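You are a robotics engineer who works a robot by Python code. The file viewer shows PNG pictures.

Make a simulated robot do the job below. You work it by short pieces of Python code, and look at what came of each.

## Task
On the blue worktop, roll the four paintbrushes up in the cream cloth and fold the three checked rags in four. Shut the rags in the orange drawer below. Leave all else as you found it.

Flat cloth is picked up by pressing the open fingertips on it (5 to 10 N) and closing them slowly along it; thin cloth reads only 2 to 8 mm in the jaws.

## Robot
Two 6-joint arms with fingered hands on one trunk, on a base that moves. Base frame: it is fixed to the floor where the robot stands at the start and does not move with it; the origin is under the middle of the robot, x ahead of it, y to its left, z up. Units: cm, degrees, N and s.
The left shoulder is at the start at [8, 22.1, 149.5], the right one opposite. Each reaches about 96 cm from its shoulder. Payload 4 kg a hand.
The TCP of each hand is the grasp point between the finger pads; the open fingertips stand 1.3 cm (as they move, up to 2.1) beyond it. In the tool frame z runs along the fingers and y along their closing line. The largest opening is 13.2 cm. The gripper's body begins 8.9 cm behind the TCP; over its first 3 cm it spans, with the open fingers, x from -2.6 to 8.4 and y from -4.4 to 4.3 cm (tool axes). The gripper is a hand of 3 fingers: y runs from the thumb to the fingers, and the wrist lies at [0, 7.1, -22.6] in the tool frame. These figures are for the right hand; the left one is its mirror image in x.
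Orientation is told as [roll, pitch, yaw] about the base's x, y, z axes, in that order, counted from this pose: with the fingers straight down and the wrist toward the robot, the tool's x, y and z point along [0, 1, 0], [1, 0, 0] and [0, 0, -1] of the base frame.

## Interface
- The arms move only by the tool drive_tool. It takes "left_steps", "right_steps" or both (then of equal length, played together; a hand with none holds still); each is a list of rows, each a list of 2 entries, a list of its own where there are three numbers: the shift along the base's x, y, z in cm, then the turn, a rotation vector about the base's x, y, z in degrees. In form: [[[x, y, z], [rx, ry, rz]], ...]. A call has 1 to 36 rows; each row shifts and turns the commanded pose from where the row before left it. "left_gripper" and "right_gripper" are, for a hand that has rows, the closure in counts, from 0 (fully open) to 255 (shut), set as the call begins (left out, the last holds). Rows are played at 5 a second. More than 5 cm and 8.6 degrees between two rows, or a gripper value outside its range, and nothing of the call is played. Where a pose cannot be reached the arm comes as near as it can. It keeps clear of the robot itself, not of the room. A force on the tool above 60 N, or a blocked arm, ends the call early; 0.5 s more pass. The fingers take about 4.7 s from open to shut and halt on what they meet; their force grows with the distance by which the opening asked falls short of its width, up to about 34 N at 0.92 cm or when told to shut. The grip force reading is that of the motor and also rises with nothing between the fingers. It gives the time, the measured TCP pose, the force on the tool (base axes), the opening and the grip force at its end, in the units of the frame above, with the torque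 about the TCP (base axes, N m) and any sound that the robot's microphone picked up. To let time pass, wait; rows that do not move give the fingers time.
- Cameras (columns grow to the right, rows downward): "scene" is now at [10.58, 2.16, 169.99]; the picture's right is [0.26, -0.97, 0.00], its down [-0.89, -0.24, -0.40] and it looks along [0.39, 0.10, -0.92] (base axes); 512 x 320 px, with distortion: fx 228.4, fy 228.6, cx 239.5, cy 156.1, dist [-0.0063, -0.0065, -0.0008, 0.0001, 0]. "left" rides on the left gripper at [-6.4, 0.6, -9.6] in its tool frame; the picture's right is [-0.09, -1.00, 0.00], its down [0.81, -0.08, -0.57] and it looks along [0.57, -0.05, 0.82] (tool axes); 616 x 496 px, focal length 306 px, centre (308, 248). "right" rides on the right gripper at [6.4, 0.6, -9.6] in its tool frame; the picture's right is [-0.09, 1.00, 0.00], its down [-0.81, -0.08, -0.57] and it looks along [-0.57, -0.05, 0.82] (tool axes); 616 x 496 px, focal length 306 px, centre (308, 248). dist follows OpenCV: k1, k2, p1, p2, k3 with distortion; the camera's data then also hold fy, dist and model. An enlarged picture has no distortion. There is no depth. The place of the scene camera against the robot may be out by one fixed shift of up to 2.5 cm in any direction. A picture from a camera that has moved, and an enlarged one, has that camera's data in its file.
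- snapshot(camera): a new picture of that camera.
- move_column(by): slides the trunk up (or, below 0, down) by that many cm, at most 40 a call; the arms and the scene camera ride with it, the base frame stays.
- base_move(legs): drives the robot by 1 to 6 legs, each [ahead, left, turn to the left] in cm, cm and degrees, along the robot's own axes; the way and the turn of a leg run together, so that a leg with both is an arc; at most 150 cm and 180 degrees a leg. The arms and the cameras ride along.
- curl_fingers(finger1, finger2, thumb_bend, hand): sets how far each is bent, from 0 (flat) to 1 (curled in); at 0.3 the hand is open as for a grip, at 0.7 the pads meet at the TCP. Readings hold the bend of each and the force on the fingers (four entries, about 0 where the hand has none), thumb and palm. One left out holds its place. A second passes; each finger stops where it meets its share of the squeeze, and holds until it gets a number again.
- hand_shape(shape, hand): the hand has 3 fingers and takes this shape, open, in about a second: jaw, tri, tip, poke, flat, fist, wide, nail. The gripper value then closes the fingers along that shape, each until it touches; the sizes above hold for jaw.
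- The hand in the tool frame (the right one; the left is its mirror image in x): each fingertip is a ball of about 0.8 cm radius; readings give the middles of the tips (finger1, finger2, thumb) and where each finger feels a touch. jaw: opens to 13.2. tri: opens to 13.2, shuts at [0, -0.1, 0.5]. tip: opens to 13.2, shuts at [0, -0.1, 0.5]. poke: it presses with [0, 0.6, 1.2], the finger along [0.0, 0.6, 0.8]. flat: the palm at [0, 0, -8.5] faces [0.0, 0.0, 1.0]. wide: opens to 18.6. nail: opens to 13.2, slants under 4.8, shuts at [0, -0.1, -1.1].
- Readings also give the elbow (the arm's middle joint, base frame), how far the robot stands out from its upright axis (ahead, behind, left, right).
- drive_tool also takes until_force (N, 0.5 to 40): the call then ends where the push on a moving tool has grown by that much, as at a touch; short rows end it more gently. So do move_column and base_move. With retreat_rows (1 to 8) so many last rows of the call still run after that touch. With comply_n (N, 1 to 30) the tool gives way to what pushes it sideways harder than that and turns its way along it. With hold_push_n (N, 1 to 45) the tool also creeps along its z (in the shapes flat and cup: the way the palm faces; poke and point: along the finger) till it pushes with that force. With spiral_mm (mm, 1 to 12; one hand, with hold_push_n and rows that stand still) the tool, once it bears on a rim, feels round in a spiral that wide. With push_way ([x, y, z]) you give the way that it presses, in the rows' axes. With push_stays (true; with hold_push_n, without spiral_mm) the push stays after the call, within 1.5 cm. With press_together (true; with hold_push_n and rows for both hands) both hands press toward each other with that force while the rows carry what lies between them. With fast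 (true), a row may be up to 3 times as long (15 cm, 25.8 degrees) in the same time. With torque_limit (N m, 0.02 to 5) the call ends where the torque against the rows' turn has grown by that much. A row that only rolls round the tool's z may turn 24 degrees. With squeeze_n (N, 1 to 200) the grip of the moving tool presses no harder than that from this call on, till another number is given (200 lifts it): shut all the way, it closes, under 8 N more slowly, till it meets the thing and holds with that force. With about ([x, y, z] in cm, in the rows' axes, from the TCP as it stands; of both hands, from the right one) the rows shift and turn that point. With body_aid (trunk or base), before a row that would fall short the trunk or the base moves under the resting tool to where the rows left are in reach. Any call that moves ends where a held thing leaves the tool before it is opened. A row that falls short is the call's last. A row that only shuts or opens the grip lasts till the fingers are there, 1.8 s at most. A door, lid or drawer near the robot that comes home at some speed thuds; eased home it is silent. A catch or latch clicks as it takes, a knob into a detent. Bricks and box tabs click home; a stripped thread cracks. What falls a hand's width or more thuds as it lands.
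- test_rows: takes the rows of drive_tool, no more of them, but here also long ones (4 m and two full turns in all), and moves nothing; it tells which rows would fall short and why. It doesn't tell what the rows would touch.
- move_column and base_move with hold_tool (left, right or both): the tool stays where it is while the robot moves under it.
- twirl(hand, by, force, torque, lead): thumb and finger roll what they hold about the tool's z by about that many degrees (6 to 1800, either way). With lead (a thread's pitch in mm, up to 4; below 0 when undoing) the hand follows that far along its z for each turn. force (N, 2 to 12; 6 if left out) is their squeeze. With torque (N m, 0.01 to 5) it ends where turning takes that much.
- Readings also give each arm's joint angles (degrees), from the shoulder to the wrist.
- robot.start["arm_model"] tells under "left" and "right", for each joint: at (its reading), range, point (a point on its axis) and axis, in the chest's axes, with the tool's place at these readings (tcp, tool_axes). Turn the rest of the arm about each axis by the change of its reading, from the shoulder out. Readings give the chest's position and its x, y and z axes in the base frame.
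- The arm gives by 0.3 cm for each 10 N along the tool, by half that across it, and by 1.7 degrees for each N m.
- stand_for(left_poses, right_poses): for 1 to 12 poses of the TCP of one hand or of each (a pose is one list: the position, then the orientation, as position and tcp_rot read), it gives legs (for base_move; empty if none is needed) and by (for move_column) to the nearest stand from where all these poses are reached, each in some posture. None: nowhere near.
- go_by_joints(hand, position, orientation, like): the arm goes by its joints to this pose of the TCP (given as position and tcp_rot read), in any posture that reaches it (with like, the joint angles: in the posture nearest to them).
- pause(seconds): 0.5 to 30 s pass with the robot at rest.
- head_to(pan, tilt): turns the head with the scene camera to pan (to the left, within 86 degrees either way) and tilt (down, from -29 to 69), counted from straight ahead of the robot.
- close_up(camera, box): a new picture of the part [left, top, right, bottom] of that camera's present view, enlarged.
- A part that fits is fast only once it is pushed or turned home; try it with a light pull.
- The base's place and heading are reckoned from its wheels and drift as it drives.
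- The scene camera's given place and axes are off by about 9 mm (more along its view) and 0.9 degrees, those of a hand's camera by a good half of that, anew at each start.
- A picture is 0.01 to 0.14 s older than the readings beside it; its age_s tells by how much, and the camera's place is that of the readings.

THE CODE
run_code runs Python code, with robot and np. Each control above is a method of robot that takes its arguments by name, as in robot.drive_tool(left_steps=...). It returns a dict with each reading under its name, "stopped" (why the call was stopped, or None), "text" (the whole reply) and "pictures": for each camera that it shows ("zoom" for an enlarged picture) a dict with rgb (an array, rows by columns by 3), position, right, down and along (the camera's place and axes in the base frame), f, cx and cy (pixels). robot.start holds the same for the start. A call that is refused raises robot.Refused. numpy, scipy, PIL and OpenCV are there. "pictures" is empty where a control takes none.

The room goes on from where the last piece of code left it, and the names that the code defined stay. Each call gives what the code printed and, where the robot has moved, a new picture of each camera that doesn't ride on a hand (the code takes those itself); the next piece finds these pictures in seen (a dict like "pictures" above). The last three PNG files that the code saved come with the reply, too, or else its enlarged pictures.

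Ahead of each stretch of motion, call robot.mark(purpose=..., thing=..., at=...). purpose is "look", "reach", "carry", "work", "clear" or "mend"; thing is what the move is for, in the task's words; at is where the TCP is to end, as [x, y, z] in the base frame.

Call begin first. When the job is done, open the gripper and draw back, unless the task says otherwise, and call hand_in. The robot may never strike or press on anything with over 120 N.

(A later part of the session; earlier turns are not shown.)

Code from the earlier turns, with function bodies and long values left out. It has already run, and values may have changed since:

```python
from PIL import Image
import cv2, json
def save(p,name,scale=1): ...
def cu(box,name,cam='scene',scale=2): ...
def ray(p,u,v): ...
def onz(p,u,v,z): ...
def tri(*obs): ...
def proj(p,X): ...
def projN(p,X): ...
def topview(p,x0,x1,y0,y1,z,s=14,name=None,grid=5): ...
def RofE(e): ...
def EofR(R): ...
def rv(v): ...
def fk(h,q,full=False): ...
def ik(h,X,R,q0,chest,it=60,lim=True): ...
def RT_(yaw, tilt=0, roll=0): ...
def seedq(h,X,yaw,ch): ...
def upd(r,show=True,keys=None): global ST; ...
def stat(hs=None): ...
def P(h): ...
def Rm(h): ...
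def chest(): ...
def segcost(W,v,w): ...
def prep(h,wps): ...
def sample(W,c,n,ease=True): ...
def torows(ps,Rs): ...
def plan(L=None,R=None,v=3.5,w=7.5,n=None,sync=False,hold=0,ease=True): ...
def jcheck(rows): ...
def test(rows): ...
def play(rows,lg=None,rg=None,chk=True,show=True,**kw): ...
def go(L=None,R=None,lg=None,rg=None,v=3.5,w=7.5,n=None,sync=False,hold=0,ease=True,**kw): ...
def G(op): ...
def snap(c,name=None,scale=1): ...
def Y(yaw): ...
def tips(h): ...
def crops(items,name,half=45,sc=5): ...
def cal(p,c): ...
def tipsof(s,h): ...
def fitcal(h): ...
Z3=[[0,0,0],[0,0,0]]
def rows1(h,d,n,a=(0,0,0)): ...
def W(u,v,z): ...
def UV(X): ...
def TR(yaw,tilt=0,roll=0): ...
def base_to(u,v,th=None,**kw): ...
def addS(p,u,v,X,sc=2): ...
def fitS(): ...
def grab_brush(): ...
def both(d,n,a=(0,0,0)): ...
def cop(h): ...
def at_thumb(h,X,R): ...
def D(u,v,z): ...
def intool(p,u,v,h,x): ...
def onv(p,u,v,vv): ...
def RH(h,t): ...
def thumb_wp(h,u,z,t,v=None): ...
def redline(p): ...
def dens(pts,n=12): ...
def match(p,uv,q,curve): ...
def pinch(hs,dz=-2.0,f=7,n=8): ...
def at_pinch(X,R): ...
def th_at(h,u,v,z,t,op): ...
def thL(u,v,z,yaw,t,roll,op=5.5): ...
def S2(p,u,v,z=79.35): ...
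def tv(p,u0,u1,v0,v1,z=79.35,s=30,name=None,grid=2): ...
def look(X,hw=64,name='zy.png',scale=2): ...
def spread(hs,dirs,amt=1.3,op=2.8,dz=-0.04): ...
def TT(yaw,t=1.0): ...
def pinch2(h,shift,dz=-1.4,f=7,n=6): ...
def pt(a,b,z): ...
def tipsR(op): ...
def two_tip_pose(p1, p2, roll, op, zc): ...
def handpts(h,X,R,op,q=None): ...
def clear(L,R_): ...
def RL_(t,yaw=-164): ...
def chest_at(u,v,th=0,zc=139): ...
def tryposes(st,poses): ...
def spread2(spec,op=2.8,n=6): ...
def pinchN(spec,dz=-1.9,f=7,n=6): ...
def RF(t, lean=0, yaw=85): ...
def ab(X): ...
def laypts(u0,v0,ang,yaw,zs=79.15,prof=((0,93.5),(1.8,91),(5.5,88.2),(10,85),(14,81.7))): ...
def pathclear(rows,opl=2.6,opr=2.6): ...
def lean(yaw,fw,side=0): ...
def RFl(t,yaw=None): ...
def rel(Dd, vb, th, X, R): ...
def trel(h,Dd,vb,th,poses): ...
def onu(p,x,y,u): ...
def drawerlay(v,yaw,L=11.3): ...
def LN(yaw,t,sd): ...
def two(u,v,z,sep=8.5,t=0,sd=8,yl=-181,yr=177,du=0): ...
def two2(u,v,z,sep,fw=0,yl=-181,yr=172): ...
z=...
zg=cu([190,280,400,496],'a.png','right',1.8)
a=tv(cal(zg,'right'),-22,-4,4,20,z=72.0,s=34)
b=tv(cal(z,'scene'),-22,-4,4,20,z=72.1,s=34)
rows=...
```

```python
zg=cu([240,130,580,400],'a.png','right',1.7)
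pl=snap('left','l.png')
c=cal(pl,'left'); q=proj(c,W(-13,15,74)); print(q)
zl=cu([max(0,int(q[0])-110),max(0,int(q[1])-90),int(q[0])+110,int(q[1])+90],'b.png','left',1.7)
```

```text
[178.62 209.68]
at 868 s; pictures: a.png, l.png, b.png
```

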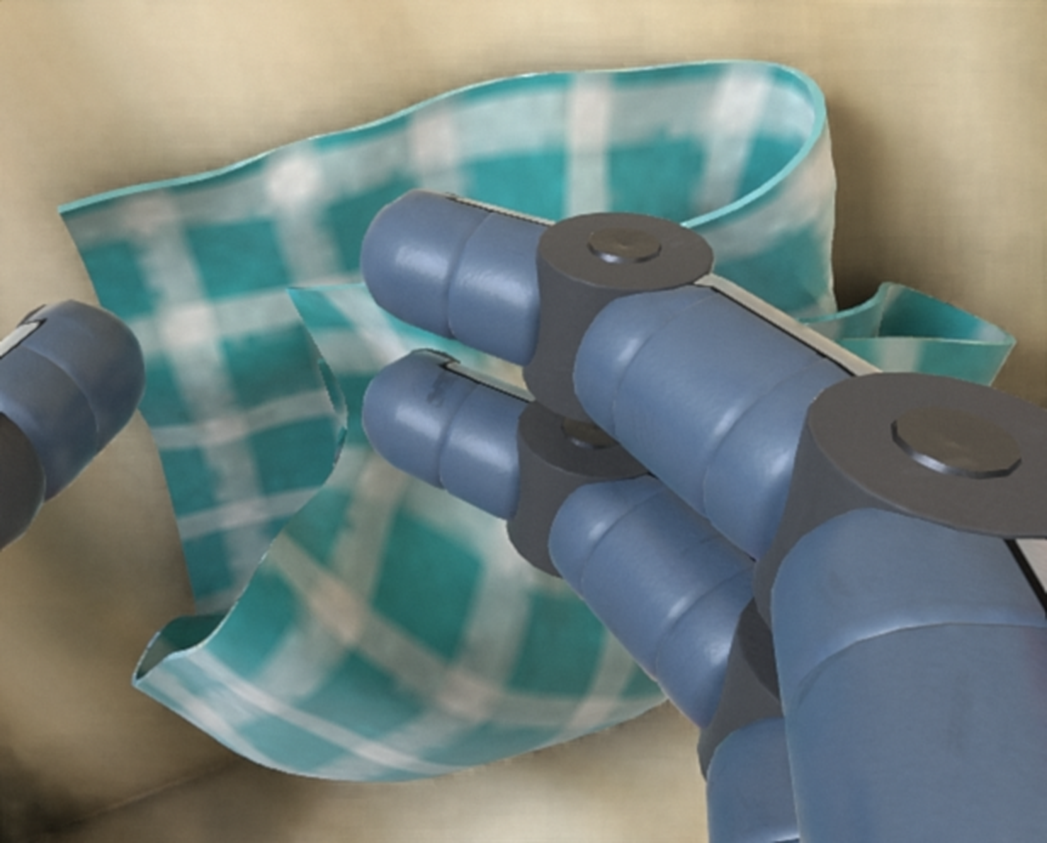

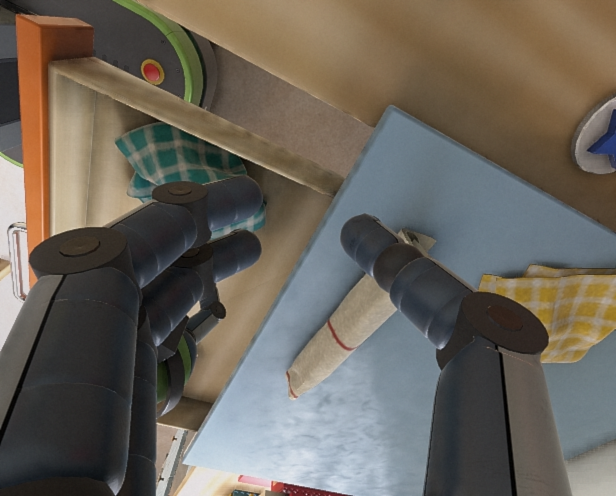

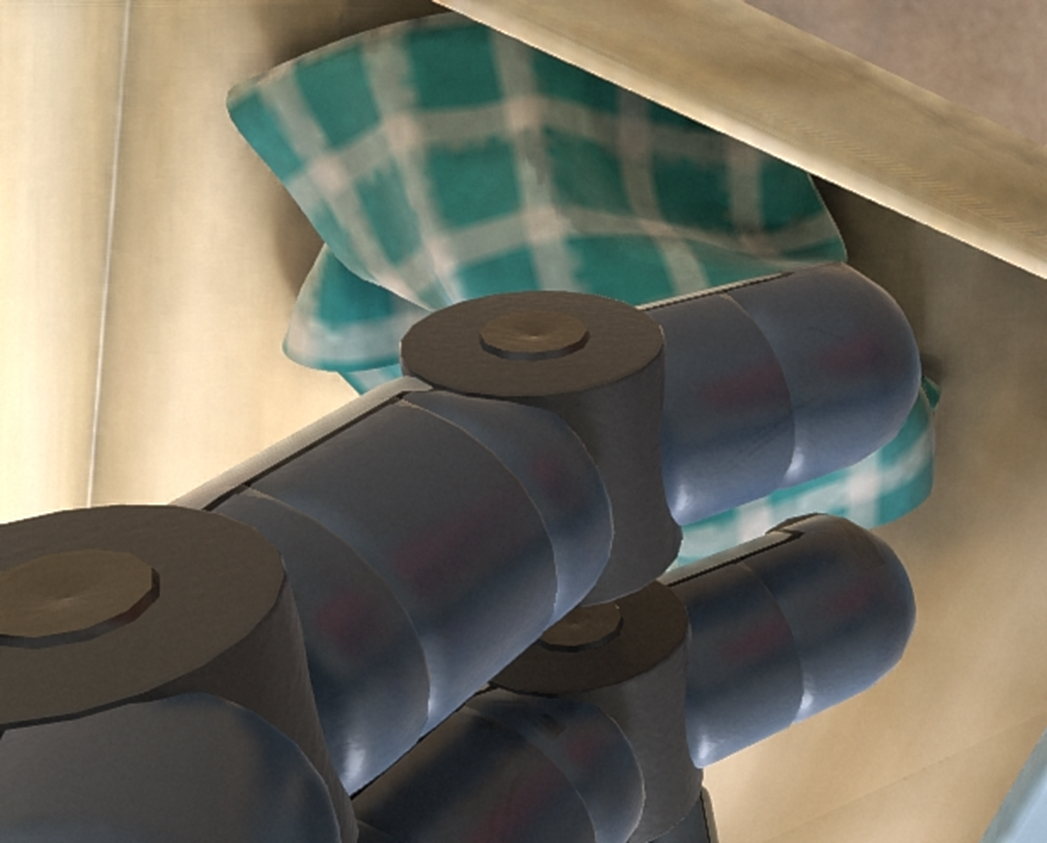

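```python
rows=plan(L=[(W(-5.5,27,91),TR(-155)),(W(-7,21,86),TR(-132)),(W(-8.5,14,79),TR(-113)),(W(-8.7,12.4,75.3),TT(-109,1))],R=[(W(-11,7,80),TR(158)),(W(-10,-7,85),TR(168)),(W(-7,-17,87),TR(170)),(W(-5,-20,88),TR(170))],sync=True,v=3.2)
jcheck(rows); print(min(pathclear(rows)))
if min(pathclear(rows))>2.5 and test(rows):
    robot.mark(purpose='mend',thing='green checked rag',at=W(-8.7,12.4,73.2).tolist())
    play(rows,lg=G(2.5))
    pl=snap('left','l.png')
    im=tv(cal(pl,'left'),-18,-3,5,20,z=72.0,s=44,grid=1)
    for t_ in tips('left'):
        q=UV(t_); cv2.circle(im,(int((20-q[1])*44),int((-3-q[0])*44)),35,(255,0,0),2); print(q)
    Image.fromarray(im).save('tv.png')
```

```text
jc left 14 min [ -27.  -10.    0.   95.  -40.  -96. -168.] max [  7.  -5.   0. 126.  -9. -79. -84.] minabsJ6 79.0 err 0.0
  jc right 14 min [ -55.  -13.    0.   82.  -39.  -86. -164.] max [ -7.   9.   0. 122. -11. -73. -98.] minabsJ6 73.0 err 0.0
5.8
t872.5 L p[34.84, 37.77, 75.25] r[0.0, -0.6, -114.7] F[0.6, -0.1, 1.3] op2.53 gf0.0 ff[0.0, 0.0, 0.0, 0.0, 0.0, 0.0] q[-27, -5, 0, 96, -39, -96, -84]
t872.5 R p[35.41, 5.18, 87.93] r[0.0, -0.4, 164.4] F[0.1, 0.0, -0.3] op2.72 gf0.0 ff[0.1, 0.0, 0.0, 0.0, 0.0, 0.1] q[-7, -10, 0, 122, -11, -74, -164]
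  > left joints allow a turn about the tool's z of: [80.0, -30.0]
  > right joints allow a turn about the tool's z of: [80.0, 0.0]
[-10.67  10.94  74.72]
[-8.26 10.12 74.83]
[-8.01 14.49 74.82]
at 873 s; pictures: scene, l.png, tv.png
```

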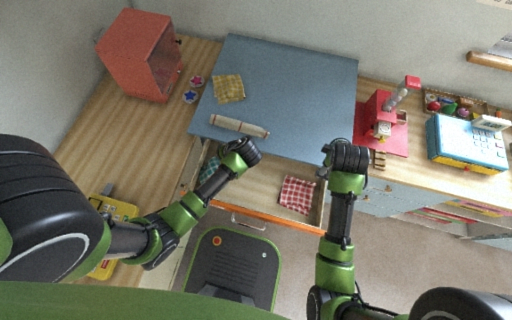

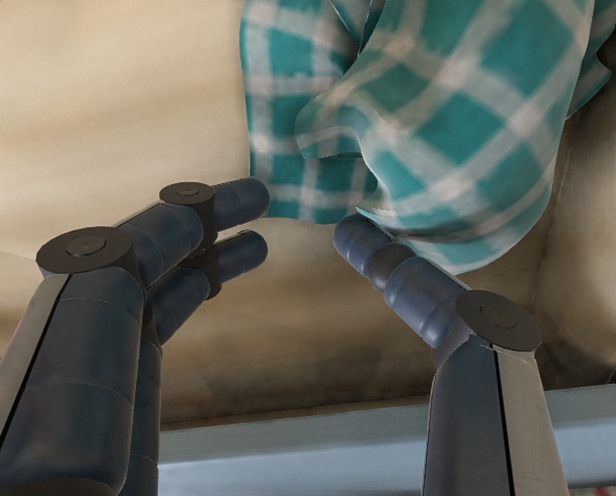

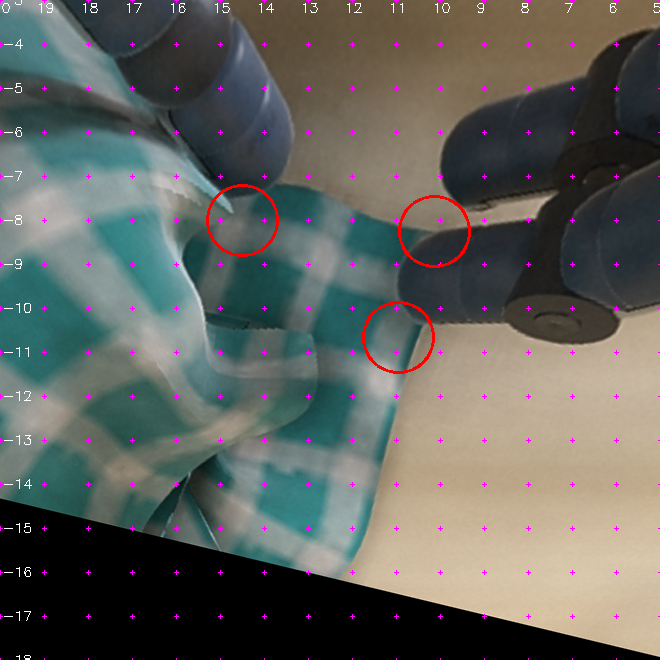

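```python
play(rows1('left',D(-.35,-.65,-.9),2),show=False)
pinch2('left',D(0,0,0),dz=-1.7,f=6)
pl=snap('left','l.png')
```

```text
> left joints allow a turn about the tool's z of: [80.0, -30.0]
STOPPED: stopped in row 4 (left hand): the force on the tool changed by as much as was asked; the commanded pose now lies on the row's line, as far along as the tool got
  > left joints allow a turn about the tool's z of: [80.0, -40.0]
  > stopped in row 4 (left hand): the force on the tool changed by as much as was asked; the commanded pose now lies on the row's line, as far along as the tool got
  > left joints allow a turn about the tool's z of: [80.0, -40.0]
cop (array([ 0.12, -0.19,  5.5 ]), array([0.3 , 0.44])) [array([-11.  ,  10.25,  72.44]), array([-8.57,  9.42, 72.53]), array([-8.33, 13.81, 72.55])]
t879.5 L p[34.48, 37.13, 72.99] r[0.0, -0.5, -114.7] F[0.0, 1.1, 5.6] op0.0 gf6.8 ff[0.0, 0.0, 0.0, 0.0, 0.0, 0.0] q[-28, -4, 0, 91, -39, -93, -81]
  > left joints allow a turn about the tool's z of: [80.0, -40.0]
at 880 s; pictures: scene, l.png
```

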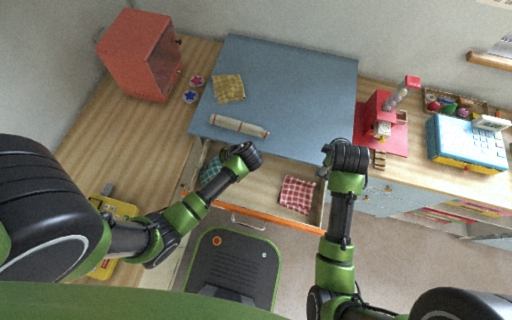

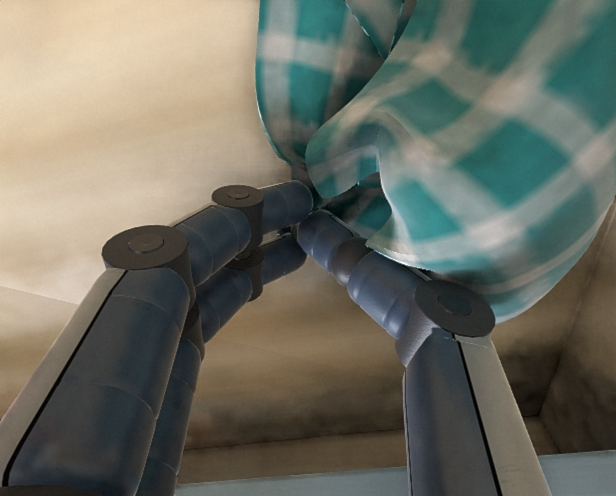

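```python
Lw=[(W(-9.6,9.5,74.5),TR(-110)),(W(-11,6,80),TR(-125)),(W(-11,6,92),TR(-160)),(W(-7,4,103),lean(-180,6)),(W(-4,1,112),lean(-182,14))]
rows=plan(L=Lw,v=2.8,hold=2); jcheck(rows); print(min(pathclear(rows,0,2.7)))
if test(rows):
    robot.mark(purpose='mend',thing='green checked rag',at=Lw[-1][0].tolist())
    play(rows,lg=255,squeeze_n=22)
    pl=snap('left','l.png'); pr=snap('right','r.png')
    z=look(W(-4,1,95),56,'zy.png')
```

```text
jc left 20 min [ -38.   -8.    0.   91.  -40. -102. -164.] max [-30.  15.   0. 137. -25. -93. -80.] minabsJ6 93.0 err 0.0
9.6
t883.6 L p[38.35, 25.91, 111.83] r[-0.4, 13.3, 172.7] F[0.3, 0.5, 0.8] op0.0 gf21.5 ff[0.0, 0.0, 0.0, 0.0, 0.1, 0.0] q[-39, 15, 0, 137, -30, -103, -163]
  > left joints allow a turn about the tool's z of: [10.0, -40.0]
at 884 s; pictures: scene, l.png, r.png, zy.png
```

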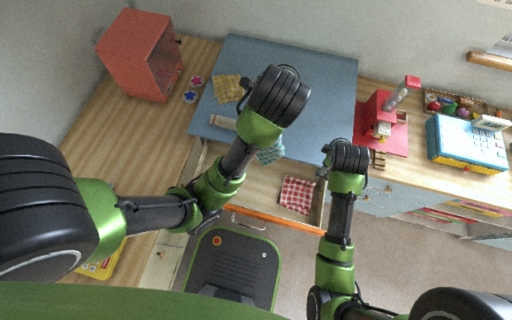

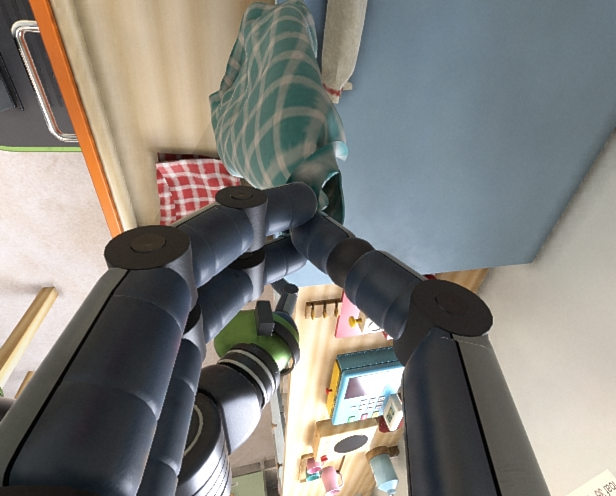

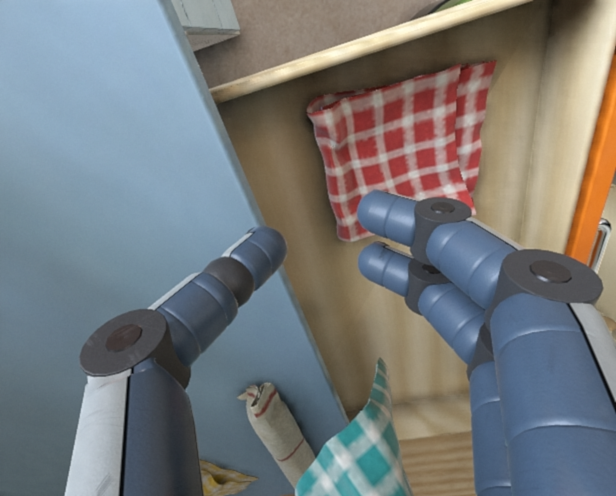

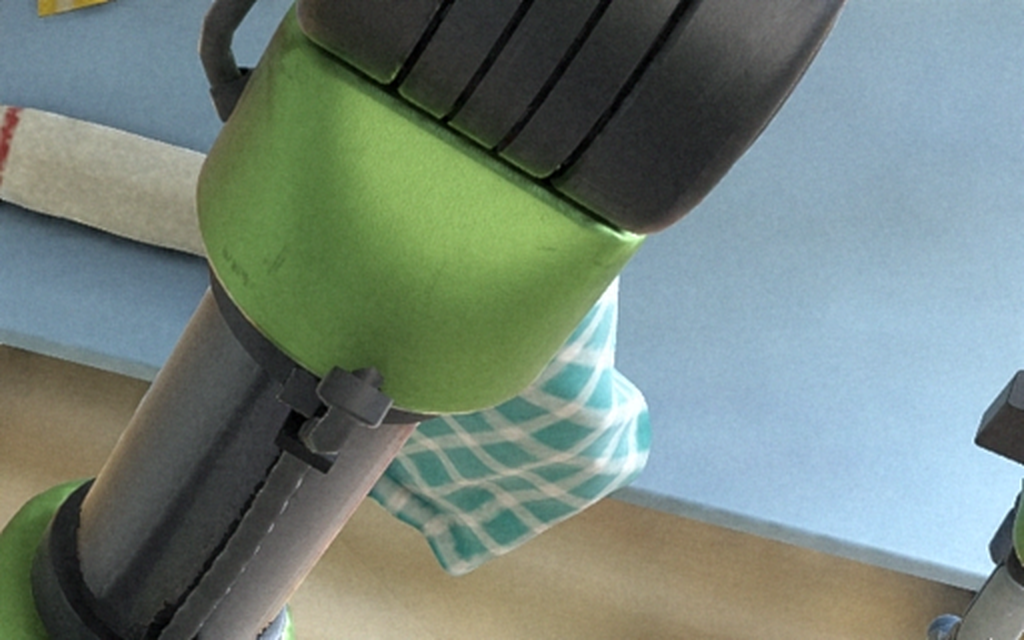

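```python
Lw=[(W(-2,-6,114.5),lean(-182,17)),(W(6,-12,115),lean(-182,18)),(W(26,-13,114.5),lean(-182,20)),(W(26,-13,110),lean(-182,17)),(W(20.5,-13,103),lean(-182,10)),(W(11,-13,93),lean(-182,3)),(W(1,-13,86),TR(-182)),(W(-3,-13,84.5),TR(-182))]
Rw=[(W(-2,-30,90),TR(158)),(W(1,-38,92),TR(148))]+[(W(1,-38,92),TR(148))]*6
rows=plan(L=Lw,R=Rw,sync=True,v=2.8); jcheck(rows); print(min(pathclear(rows,0,2.7)),len(rows['left']))
if min(pathclear(rows,0,2.7))>2.5 and test(rows):
    robot.mark(purpose='mend',thing='green checked rag',at=Lw[-1][0].tolist())
    play(rows)
    pl=snap('left','l.png'); pr=snap('right','r.png')
    z=look(W(14,-13,80),56,'zy.png')
```

```text
jc left 33 min [ -47.   14.    0.   61.  -37. -103. -163.] max [ -32.   53.    0.  136.  -25.  -64. -134.] minabsJ6 64.0 err 0.0
  jc right 33 min [  -5.   -9.    0.  113.  -11.  -79. -169.] max [  18.    5.    0.  121.   -8.  -74. -164.] minabsJ6 74.0 err 0.0
9.9 33
t894.6 L p[38.09, 11.83, 84.44] r[-0.1, 0.3, 172.6] F[0.8, 0.2, 1.2] op0.0 gf22.2 ff[0.1, 0.1, 0.1, 0.1, 0.0, 0.0] q[-48, 14, 0, 88, -29, -74, -133]
t894.6 R p[39.67, -13.4, 91.95] r[0.1, 0.0, 142.4] F[0.0, -0.5, 0.1] op2.72 gf0.1 ff[0.0, 0.0, 0.0, 0.0, 0.0, 0.0] q[18, 5, 0, 113, -9, -79, -167]
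  > left joints allow a turn about the tool's z of: [30.0, -70.0]
  > right joints allow a turn about the tool's z of: [80.0, 0.0]
at 895 s; pictures: scene, l.png, r.png, zy.png
```

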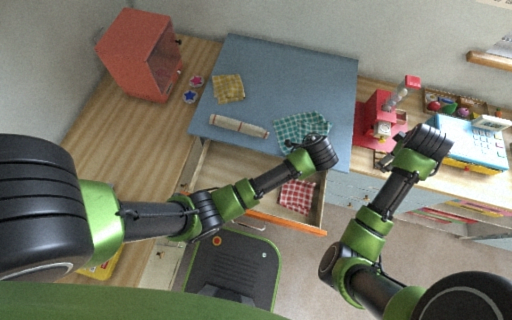

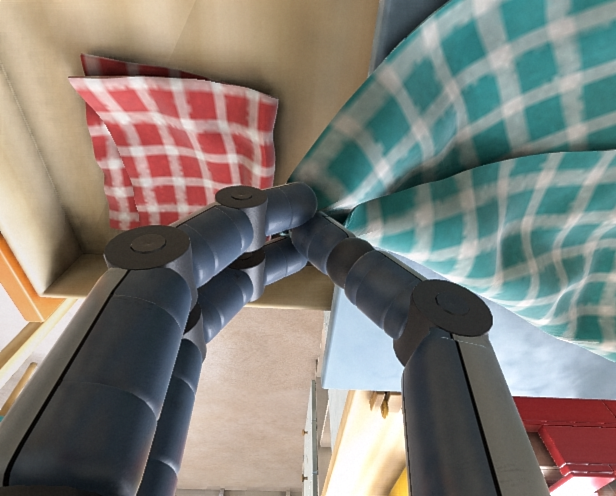

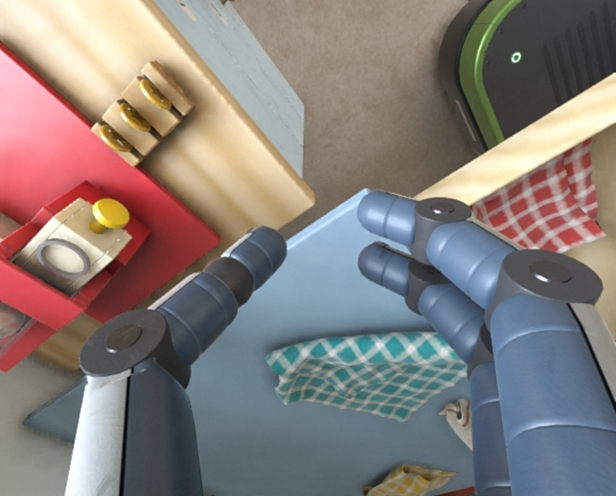

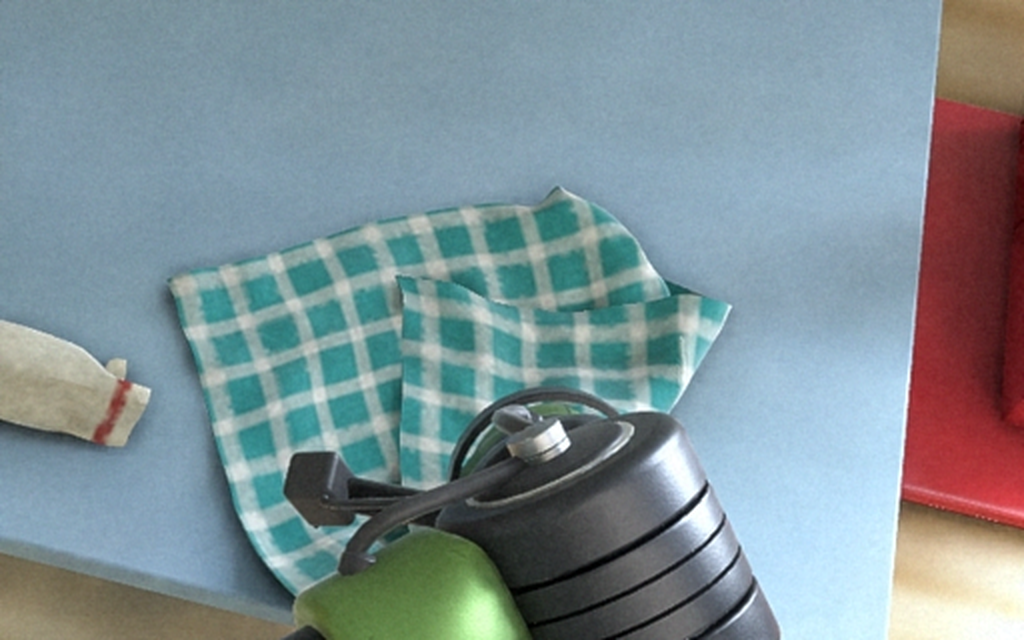

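```python
import inspect
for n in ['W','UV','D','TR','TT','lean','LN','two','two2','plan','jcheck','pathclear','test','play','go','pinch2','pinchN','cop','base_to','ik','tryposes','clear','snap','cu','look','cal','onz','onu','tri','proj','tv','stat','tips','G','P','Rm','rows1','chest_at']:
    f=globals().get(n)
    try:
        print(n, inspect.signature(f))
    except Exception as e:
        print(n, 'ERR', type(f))
stat()
z=look(W(10,-10,80),70,'g0')
```

```text
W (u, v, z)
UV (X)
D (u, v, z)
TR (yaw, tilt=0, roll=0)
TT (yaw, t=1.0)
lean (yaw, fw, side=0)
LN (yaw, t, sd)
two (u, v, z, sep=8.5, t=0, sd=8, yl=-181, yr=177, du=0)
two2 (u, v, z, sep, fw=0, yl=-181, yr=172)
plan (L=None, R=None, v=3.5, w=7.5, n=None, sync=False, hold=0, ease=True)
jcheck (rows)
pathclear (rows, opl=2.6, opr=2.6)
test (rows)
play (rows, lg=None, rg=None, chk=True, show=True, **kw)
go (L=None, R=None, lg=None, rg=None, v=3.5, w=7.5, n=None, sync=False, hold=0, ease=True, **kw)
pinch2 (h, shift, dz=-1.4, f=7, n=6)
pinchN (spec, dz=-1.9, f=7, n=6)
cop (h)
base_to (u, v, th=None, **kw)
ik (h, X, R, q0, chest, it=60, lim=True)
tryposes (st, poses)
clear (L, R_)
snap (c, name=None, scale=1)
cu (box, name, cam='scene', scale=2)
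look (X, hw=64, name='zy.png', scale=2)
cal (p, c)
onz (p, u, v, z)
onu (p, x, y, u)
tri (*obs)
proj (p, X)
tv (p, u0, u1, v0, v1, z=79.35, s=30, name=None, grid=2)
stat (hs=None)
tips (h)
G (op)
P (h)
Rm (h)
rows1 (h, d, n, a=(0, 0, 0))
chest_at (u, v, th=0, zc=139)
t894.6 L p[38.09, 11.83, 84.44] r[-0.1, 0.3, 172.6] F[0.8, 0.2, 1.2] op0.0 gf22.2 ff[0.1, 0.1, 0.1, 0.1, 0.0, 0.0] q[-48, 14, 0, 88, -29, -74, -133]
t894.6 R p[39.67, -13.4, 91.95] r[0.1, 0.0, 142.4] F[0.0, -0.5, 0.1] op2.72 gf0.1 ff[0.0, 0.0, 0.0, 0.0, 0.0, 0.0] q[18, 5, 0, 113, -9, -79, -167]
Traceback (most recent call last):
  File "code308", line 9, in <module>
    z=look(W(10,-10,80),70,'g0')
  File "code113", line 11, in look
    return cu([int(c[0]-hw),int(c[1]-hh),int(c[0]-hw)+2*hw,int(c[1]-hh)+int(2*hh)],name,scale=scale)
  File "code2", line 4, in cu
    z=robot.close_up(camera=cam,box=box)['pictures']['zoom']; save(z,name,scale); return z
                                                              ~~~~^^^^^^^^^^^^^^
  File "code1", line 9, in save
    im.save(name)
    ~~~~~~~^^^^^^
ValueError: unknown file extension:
at 895 s; pictures: 1478_zoom.png
```

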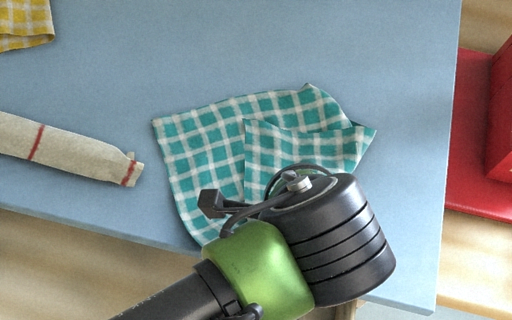

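```python
s=snap('scene','s.png',2)
pl=snap('left','l.png',1)
prr=snap('right','r.png',1)
```

```text
at 895 s; pictures: s.png, l.png, r.png
```

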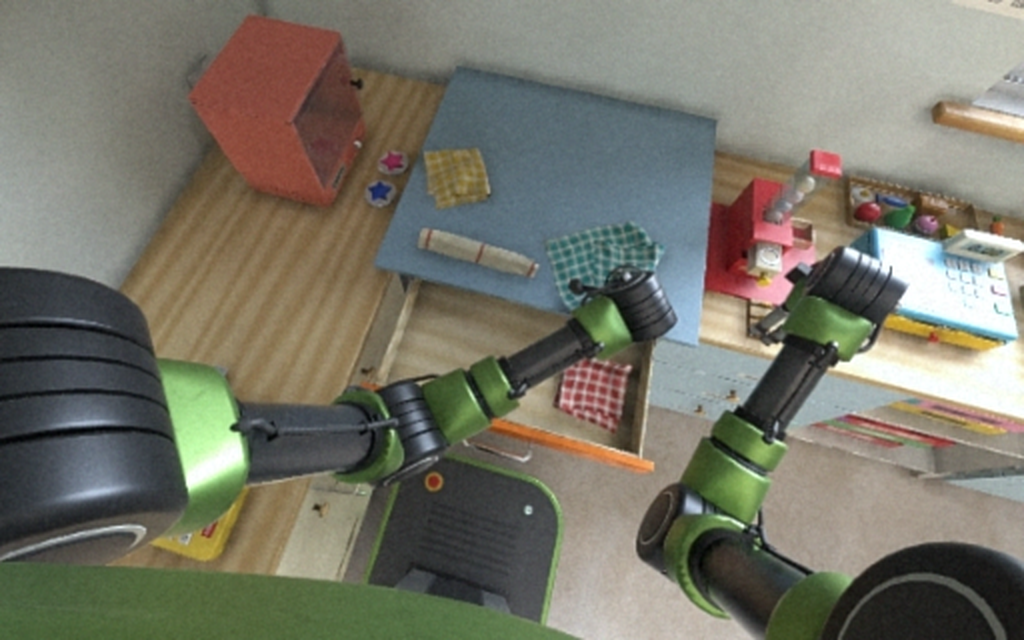

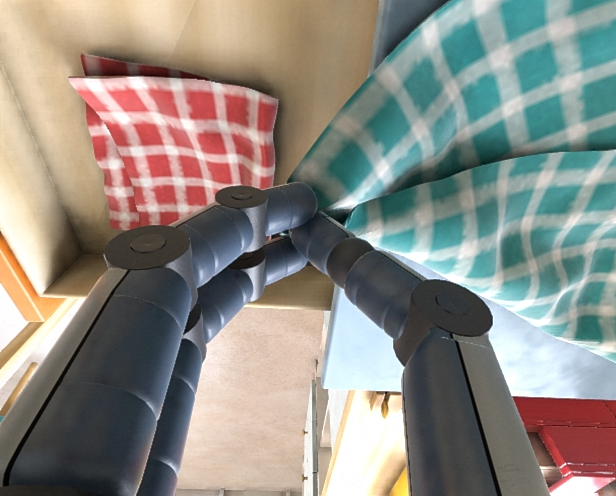

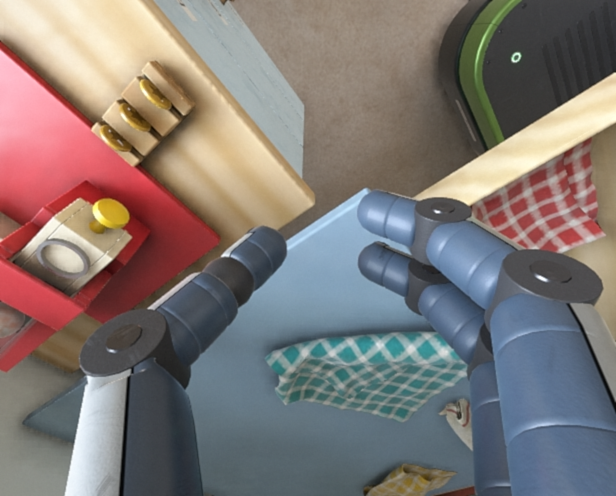

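```python
z=look(W(13,-13,80),50,'g0.png')
pz=cal(z,'scene')
tv(pz,-4,30,-30,4,79.5,28,'g1.png')
zr=cu([250,300,500,456],'g2.png','right',2)
```

```text
at 895 s; pictures: g0.png, g1.png, g2.png
```

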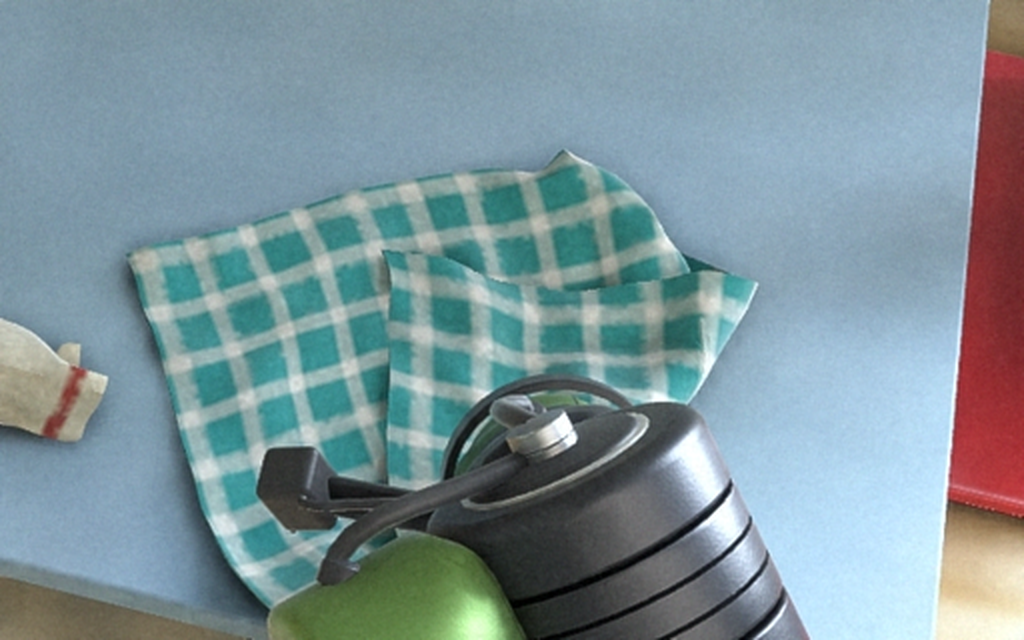

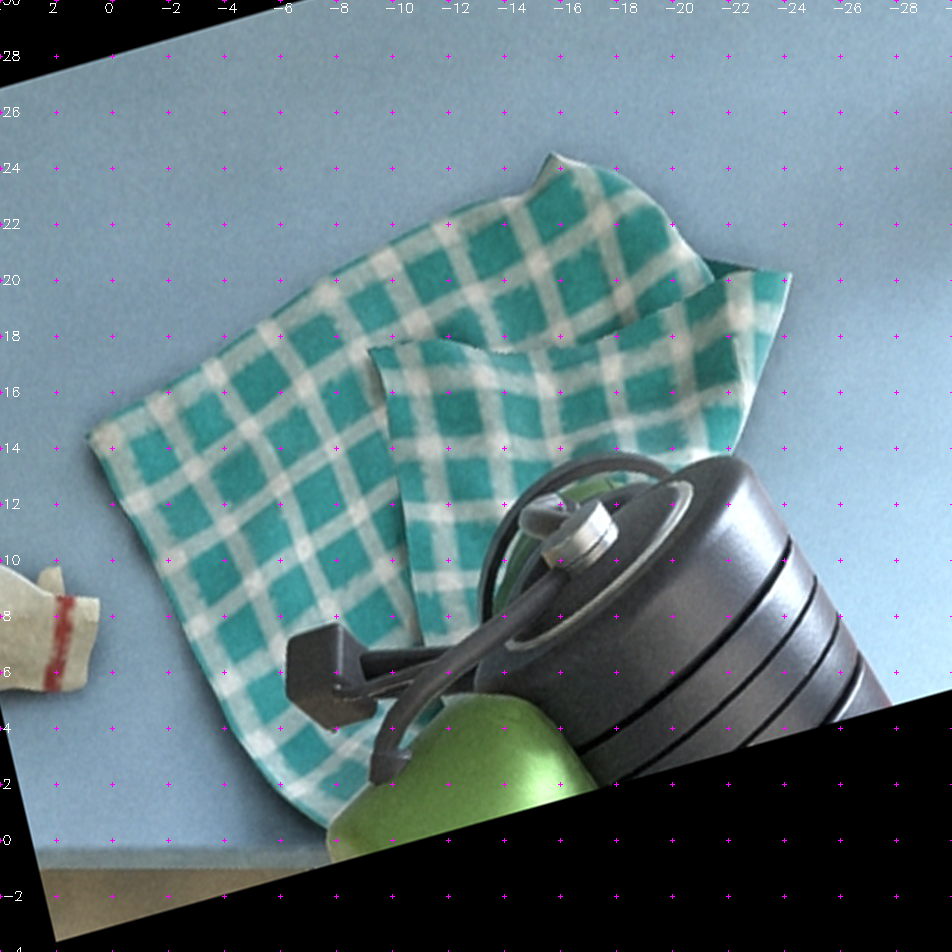

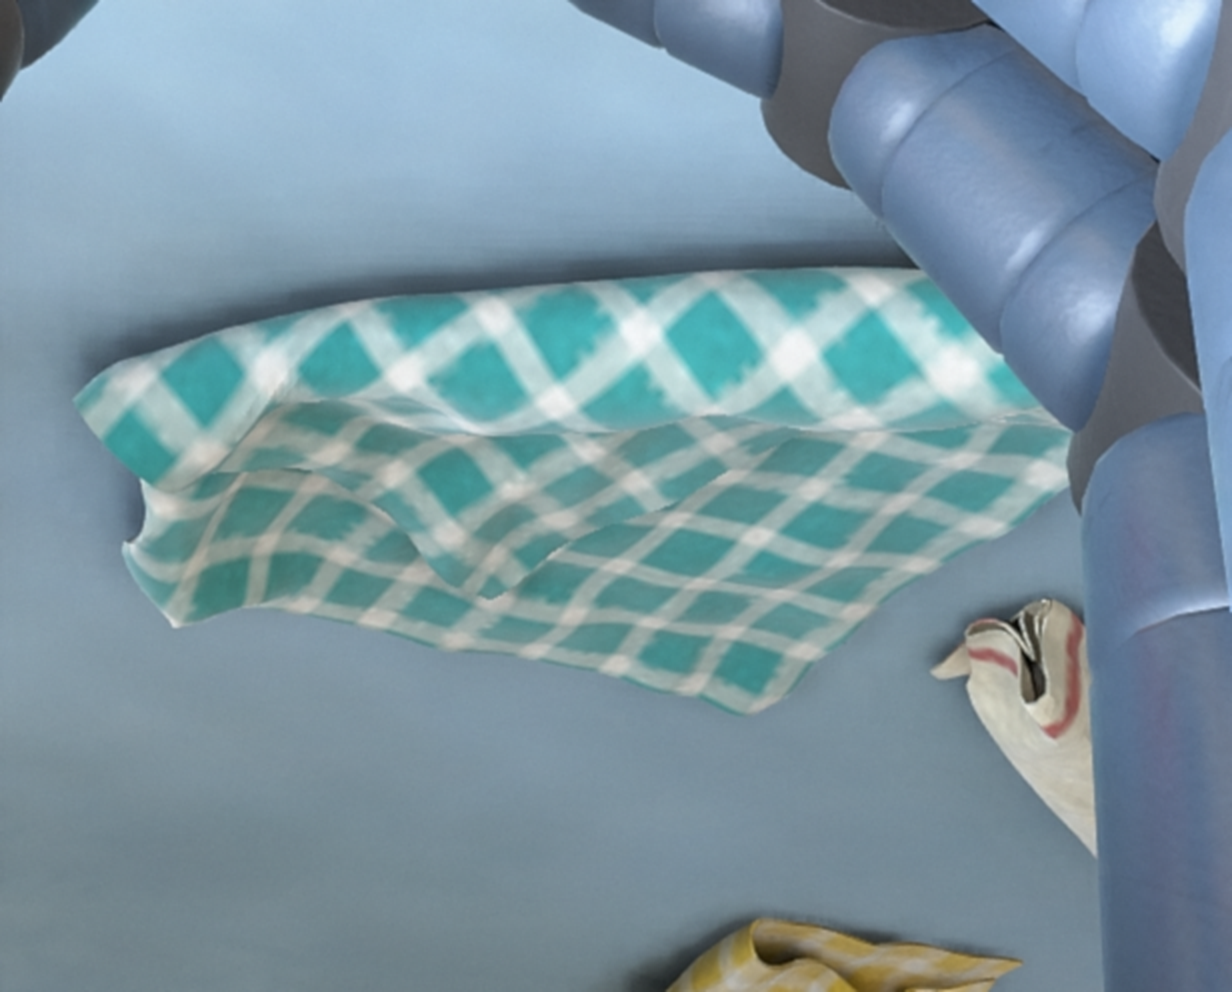

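```python
B0=UV(onz(pz,128/2,255/2,79.35)); print('B',B0)
e1=np.array([np.cos(np.radians(-154.6)),np.sin(np.radians(-154.6))]); e2=np.array([np.cos(np.radians(-57.4)),np.sin(np.radians(-57.4))])
cB=np.array(B0[:2])+2.0*e1+2.1*e2; print(cB)
rows=plan(L=[(W(-2.6,-13.6,81.6),TR(-184))])
print(jcheck(rows))
```

```text
B [14.47  0.83 79.35]
[13.79 -1.79]
  jc left 1 min [ -47.   15.    0.   82.  -28.  -68. -133.] max [ -47.   15.    0.   82.  -28.  -68. -133.] minabsJ6 68.0 err 0.0
None
at 895 s; pictures: none, as the robot has not moved
```

```python
robot.mark(purpose='mend',thing='green checked rag',at=list(map(float,W(13.3,-1.8,84))))
go(L=[(W(-2.6,-13.4,81.4),TR(-184))],n=3,show=False)
play({'left':[Z3]*3},lg=G(2.6),chk=False,show=False)
rows=plan(L=[(W(-2.6,-13.0,85.5),TR(-186)),(W(5,-7,87.5),TR(-194)),(W(13.4,-1.8,84.0),TR(-200))],R=[(W(-1,-35,92),TR(149)),(W(-3,-31,92),TR(150)),(W(-5,-27,91),TR(150))],sync=True)
jcheck(rows); print(pathclear(rows))
r=play(rows)
pl=snap('left','l.png',1)
z=look(W(8,-10,80),64,'g0.png')
```

```text
> left joints allow a turn about the tool's z of: [30.0, -90.0]
  > left joints allow a turn about the tool's z of: [30.0, -90.0]
  jc left 9 min [ -47.   14.    0.   72.  -27.  -73. -176.] max [ -23.   24.    0.   92.   -2.  -57. -135.] minabsJ6 57.0 err 0.0
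  jc right 9 min [   2.   -7.    0.  115.  -18.  -82. -166.] max [  16.    3.    0.  125.  -10.  -79. -155.] minabsJ6 79.0 err 0.0
[9.7, 8.9, 9.1, 10.5, 12.7, 14.5, 16.7, 18.7, 19.7]
TEST: left hand would fall short: row 9 (row 9: joint 6 at its end (1 is at the shoulder); short by 1.6 cm and 2.0 degrees; the last pose is in reach with the trunk moved by 15.0 cm; with body_aid the robot looks for a place from which the rows are in reach)
left fingertips at the last pose, as now bent (base frame): [[54.1, 23.5, 83.5], [53.0, 21.4, 83.5], [57.4, 20.6, 83.6]]
right fingertips at the last pose, as now bent (base frame): [[32.3, -1.6, 90.6], [33.7, 0.4, 90.6], [36.6, -3.2, 90.7]]
Traceback (most recent call last):
  File "code312", line 6, in <module>
    r=play(rows)
  File "code9", line 64, in play
    if chk and not test(part): raise RuntimeError('falls short')
                               ^^^^^^^^^^^^^^^^^^^^^^^^^^^^^^^^^
RuntimeError: falls short
at 897 s; pictures: scene
```

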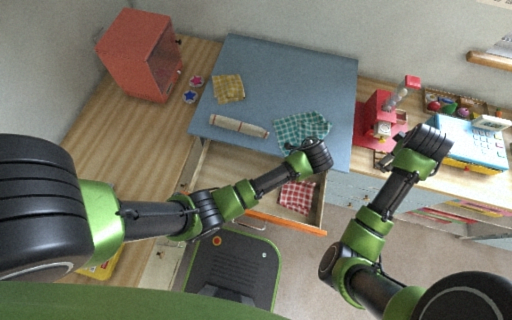

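```python
def tipsuv(c,yaw,op):
    y=np.array([np.cos(np.radians(yaw)),np.sin(np.radians(yaw))]); x=np.array([-y[1],y[0]]); h=op/2+.8
    c=np.array(c[:2]); return [c+h*y+1.2*x,c+h*y-1.2*x,c-h*y]
def inside(pt_,C,ea,eb):
    na=np.array([-ea[1],ea[0]]); na*=np.sign(na@eb); nb=np.array([-eb[1],eb[0]]); nb*=np.sign(nb@ea)
    d=np.array(pt_[:2])-np.array(C[:2]); return round(float(d@na),2),round(float(d@nb),2)
for c in [(13.4,-1.8),(13.2,-1.9),(13.0,-2.0)]:
    print(c,[inside(t,B0,e1,e2) for t in tipsuv(c,-192,2.5)])
rows=plan(L=[(W(-2.6,-13.0,85.5),TR(-186)),(W(5,-7,87.5),TR(-190)),(W(13.1,-2.0,84.0),TR(-192))],R=[(W(-1,-36,92),TR(149)),(W(-3,-32,92),TR(150)),(W(-5,-27,91),TR(150))],sync=True)
jcheck(rows); print(pathclear(rows))
r=play(rows)
pl=snap('left','l.png',1)
z=look(W(8,-10,80),64,'g0.png')
```

```text
(13.4, -1.8) [(1.63, 4.62), (-0.28, 2.93), (3.17, 0.86)]
(13.2, -1.9) [(1.64, 4.84), (-0.27, 3.16), (3.17, 1.08)]
(13.0, -2.0) [(1.64, 5.06), (-0.27, 3.38), (3.18, 1.3)]
  jc left 9 min [ -47.   14.    0.   73.  -27.  -73. -165.] max [ -25.   24.    0.   91.   -9.  -58. -135.] minabsJ6 58.0 err 0.0
  jc right 9 min [   2.   -7.    0.  115.  -18.  -81. -167.] max [  17.    4.    0.  125.  -10.  -79. -155.] minabsJ6 79.0 err 0.0
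[10.0, 9.7, 10.0, 11.3, 13.1, 14.5, 16.1, 17.7, 18.4]
t899.5 L p[55.14, 21.37, 84.01] r[0.0, -0.1, 162.4] F[0.3, 0.1, 1.3] op2.69 gf0.1 ff[0.0, 0.0, 0.1, 0.1, 0.0, 0.0] q[-25, 24, 0, 73, -10, -58, -165]
t899.5 R p[34.72, -1.87, 91.03] r[0.1, 0.1, 144.3] F[0.4, -1.1, -0.2] op2.72 gf0.1 ff[0.0, 0.0, 0.1, 0.0, 0.1, 0.1] q[2, -8, 0, 125, -18, -81, -155]
  > left joints allow a turn about the tool's z of: [0.0, -110.0]
  > right joints allow a turn about the tool's z of: [60.0, -10.0]
at 899 s; pictures: scene, l.png, g0.png
```

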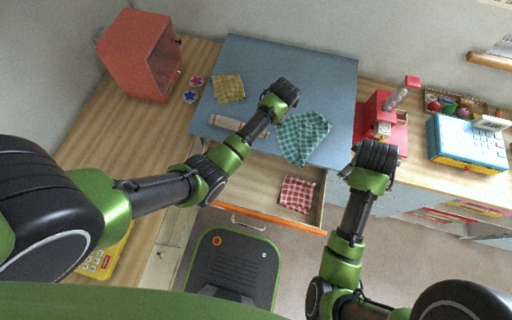

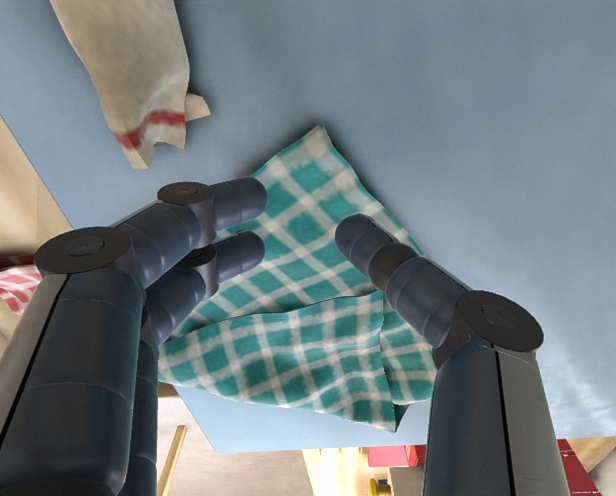

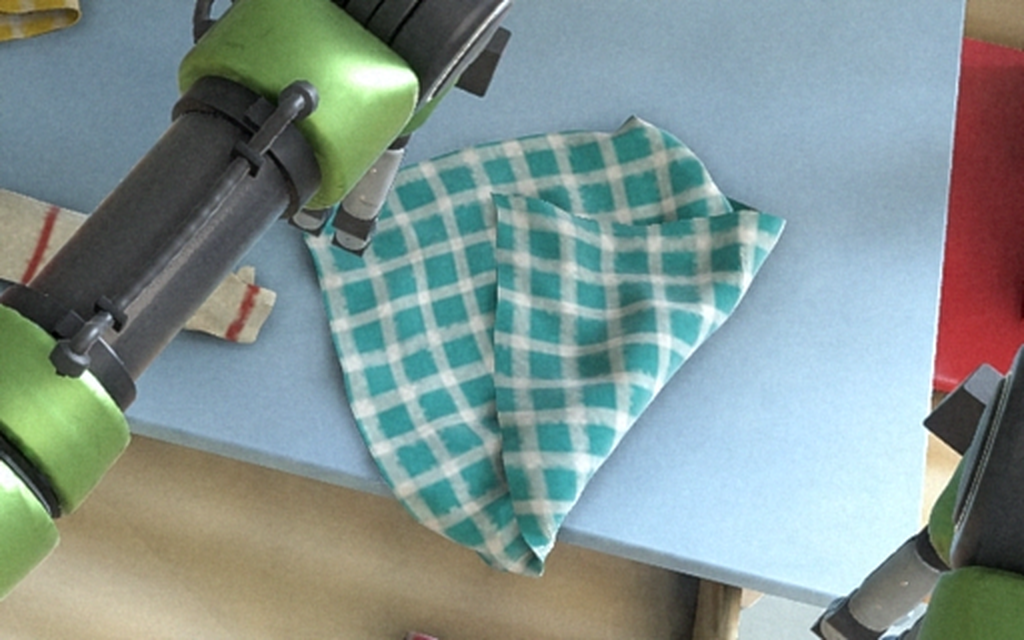

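```python
pl_=cal(pl,'left'); pz=cal(z,'scene')
for q in [(323,123),(252,176),(420,255),(360,178),(383,291)]:
    print(q,UV(onz(pl_,*q,79.35)))
tv(pl_,4,24,-14,6,79.35,40,'g1.png')
print(UV(onz(pz,541/2,575/2,79.35)),UV(onz(pz,495/2,195/2,79.9)))
print([UV(t) for t in tips('left')])
```

```text
(323, 123) [14.34  0.91 79.35]
(252, 176) [10.67 -1.18 79.35]
(420, 255) [19.31 -6.92 79.35]
(360, 178) [15.93 -1.84 79.35]
(383, 291) [17.27 -9.57 79.35]
[ -2.94 -15.12  79.35] [17.18 -9.37 79.9 ]
[array([11.31, -0.34, 83.5 ]), array([10.65, -2.64, 83.49]), array([15.21, -2.32, 83.56])]
at 899 s; pictures: g1.png
```

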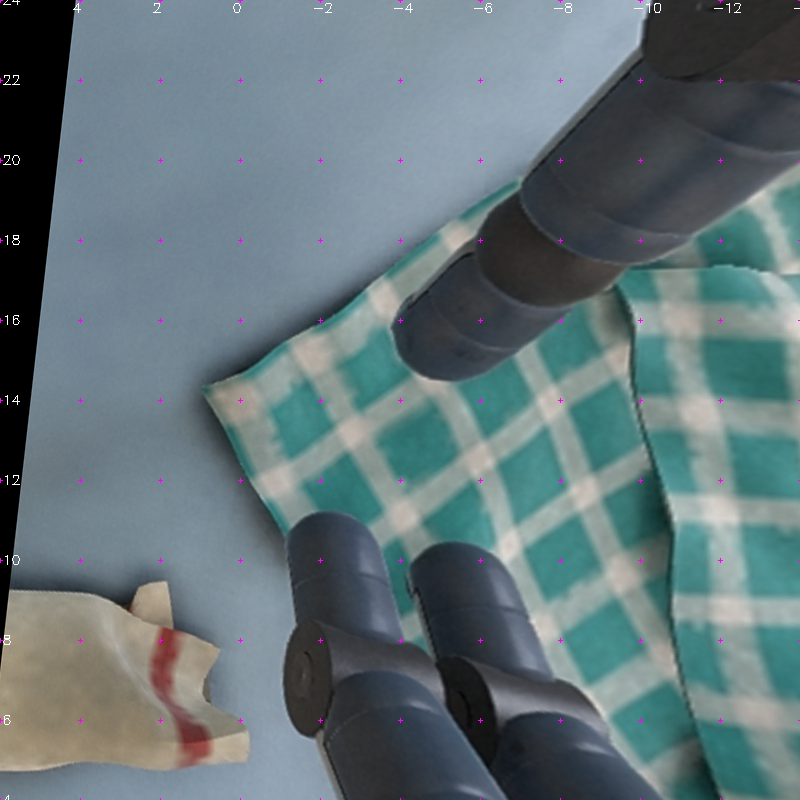

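```python
robot.mark(purpose='reach',thing='green checked rag',at=list(map(float,W(13.1,-2.15,80.6))))
go(L=[(W(13.1,-2.15,81.6),TR(-192))],n=3,show=False)
r=pinch2('left',[0,0,0],dz=-1.4,f=7,n=4)
play({'left':[Z3]*1},lg=255,squeeze_n=20,chk=False,show=False)
go(L=[(W(13.8,-1.7,83.2),TR(-190))],n=3)
pl=snap('left','l.png',1)
```

```text
> left joints allow a turn about the tool's z of: [0.0, -100.0]
STOPPED: stopped in row 4 (left hand): the force on the tool changed by as much as was asked; the commanded pose now lies on the row's line, as far along as the tool got
  > left joints allow a turn about the tool's z of: [0.0, -90.0]
  > stopped in row 4 (left hand): the force on the tool changed by as much as was asked; the commanded pose now lies on the row's line, as far along as the tool got
  > left joints allow a turn about the tool's z of: [0.0, -90.0]
cop (array([-0.25,  0.48,  7.  ]), array([-3.15,  0.32])) [array([11.38, -0.59, 79.98]), array([10.89, -2.88, 79.97]), array([15.28, -2.57, 80.02])]
t906.4 L p[55.27, 21.04, 80.56] r[0.0, 0.0, 162.4] F[1.5, -0.7, 6.7] op0.0 gf7.6 ff[0.0, 0.1, 0.0, 0.0, 2.0, 0.0] q[-25, 24, 0, 67, -11, -52, -163]
  > left joints allow a turn about the tool's z of: [0.0, -90.0]
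  > left joints allow a turn about the tool's z of: [0.0, -90.0]
t908.2 L p[55.82, 21.59, 82.93] r[-0.1, -0.2, 164.5] F[0.5, 0.1, 0.8] op0.0 gf20.0 ff[0.0, 0.0, 0.1, 0.0, 0.1, 0.0] q[-25, 25, 0, 70, -11, -56, -162]
  > left joints allow a turn about the tool's z of: [0.0, -100.0]
at 908 s; pictures: scene, l.png
```

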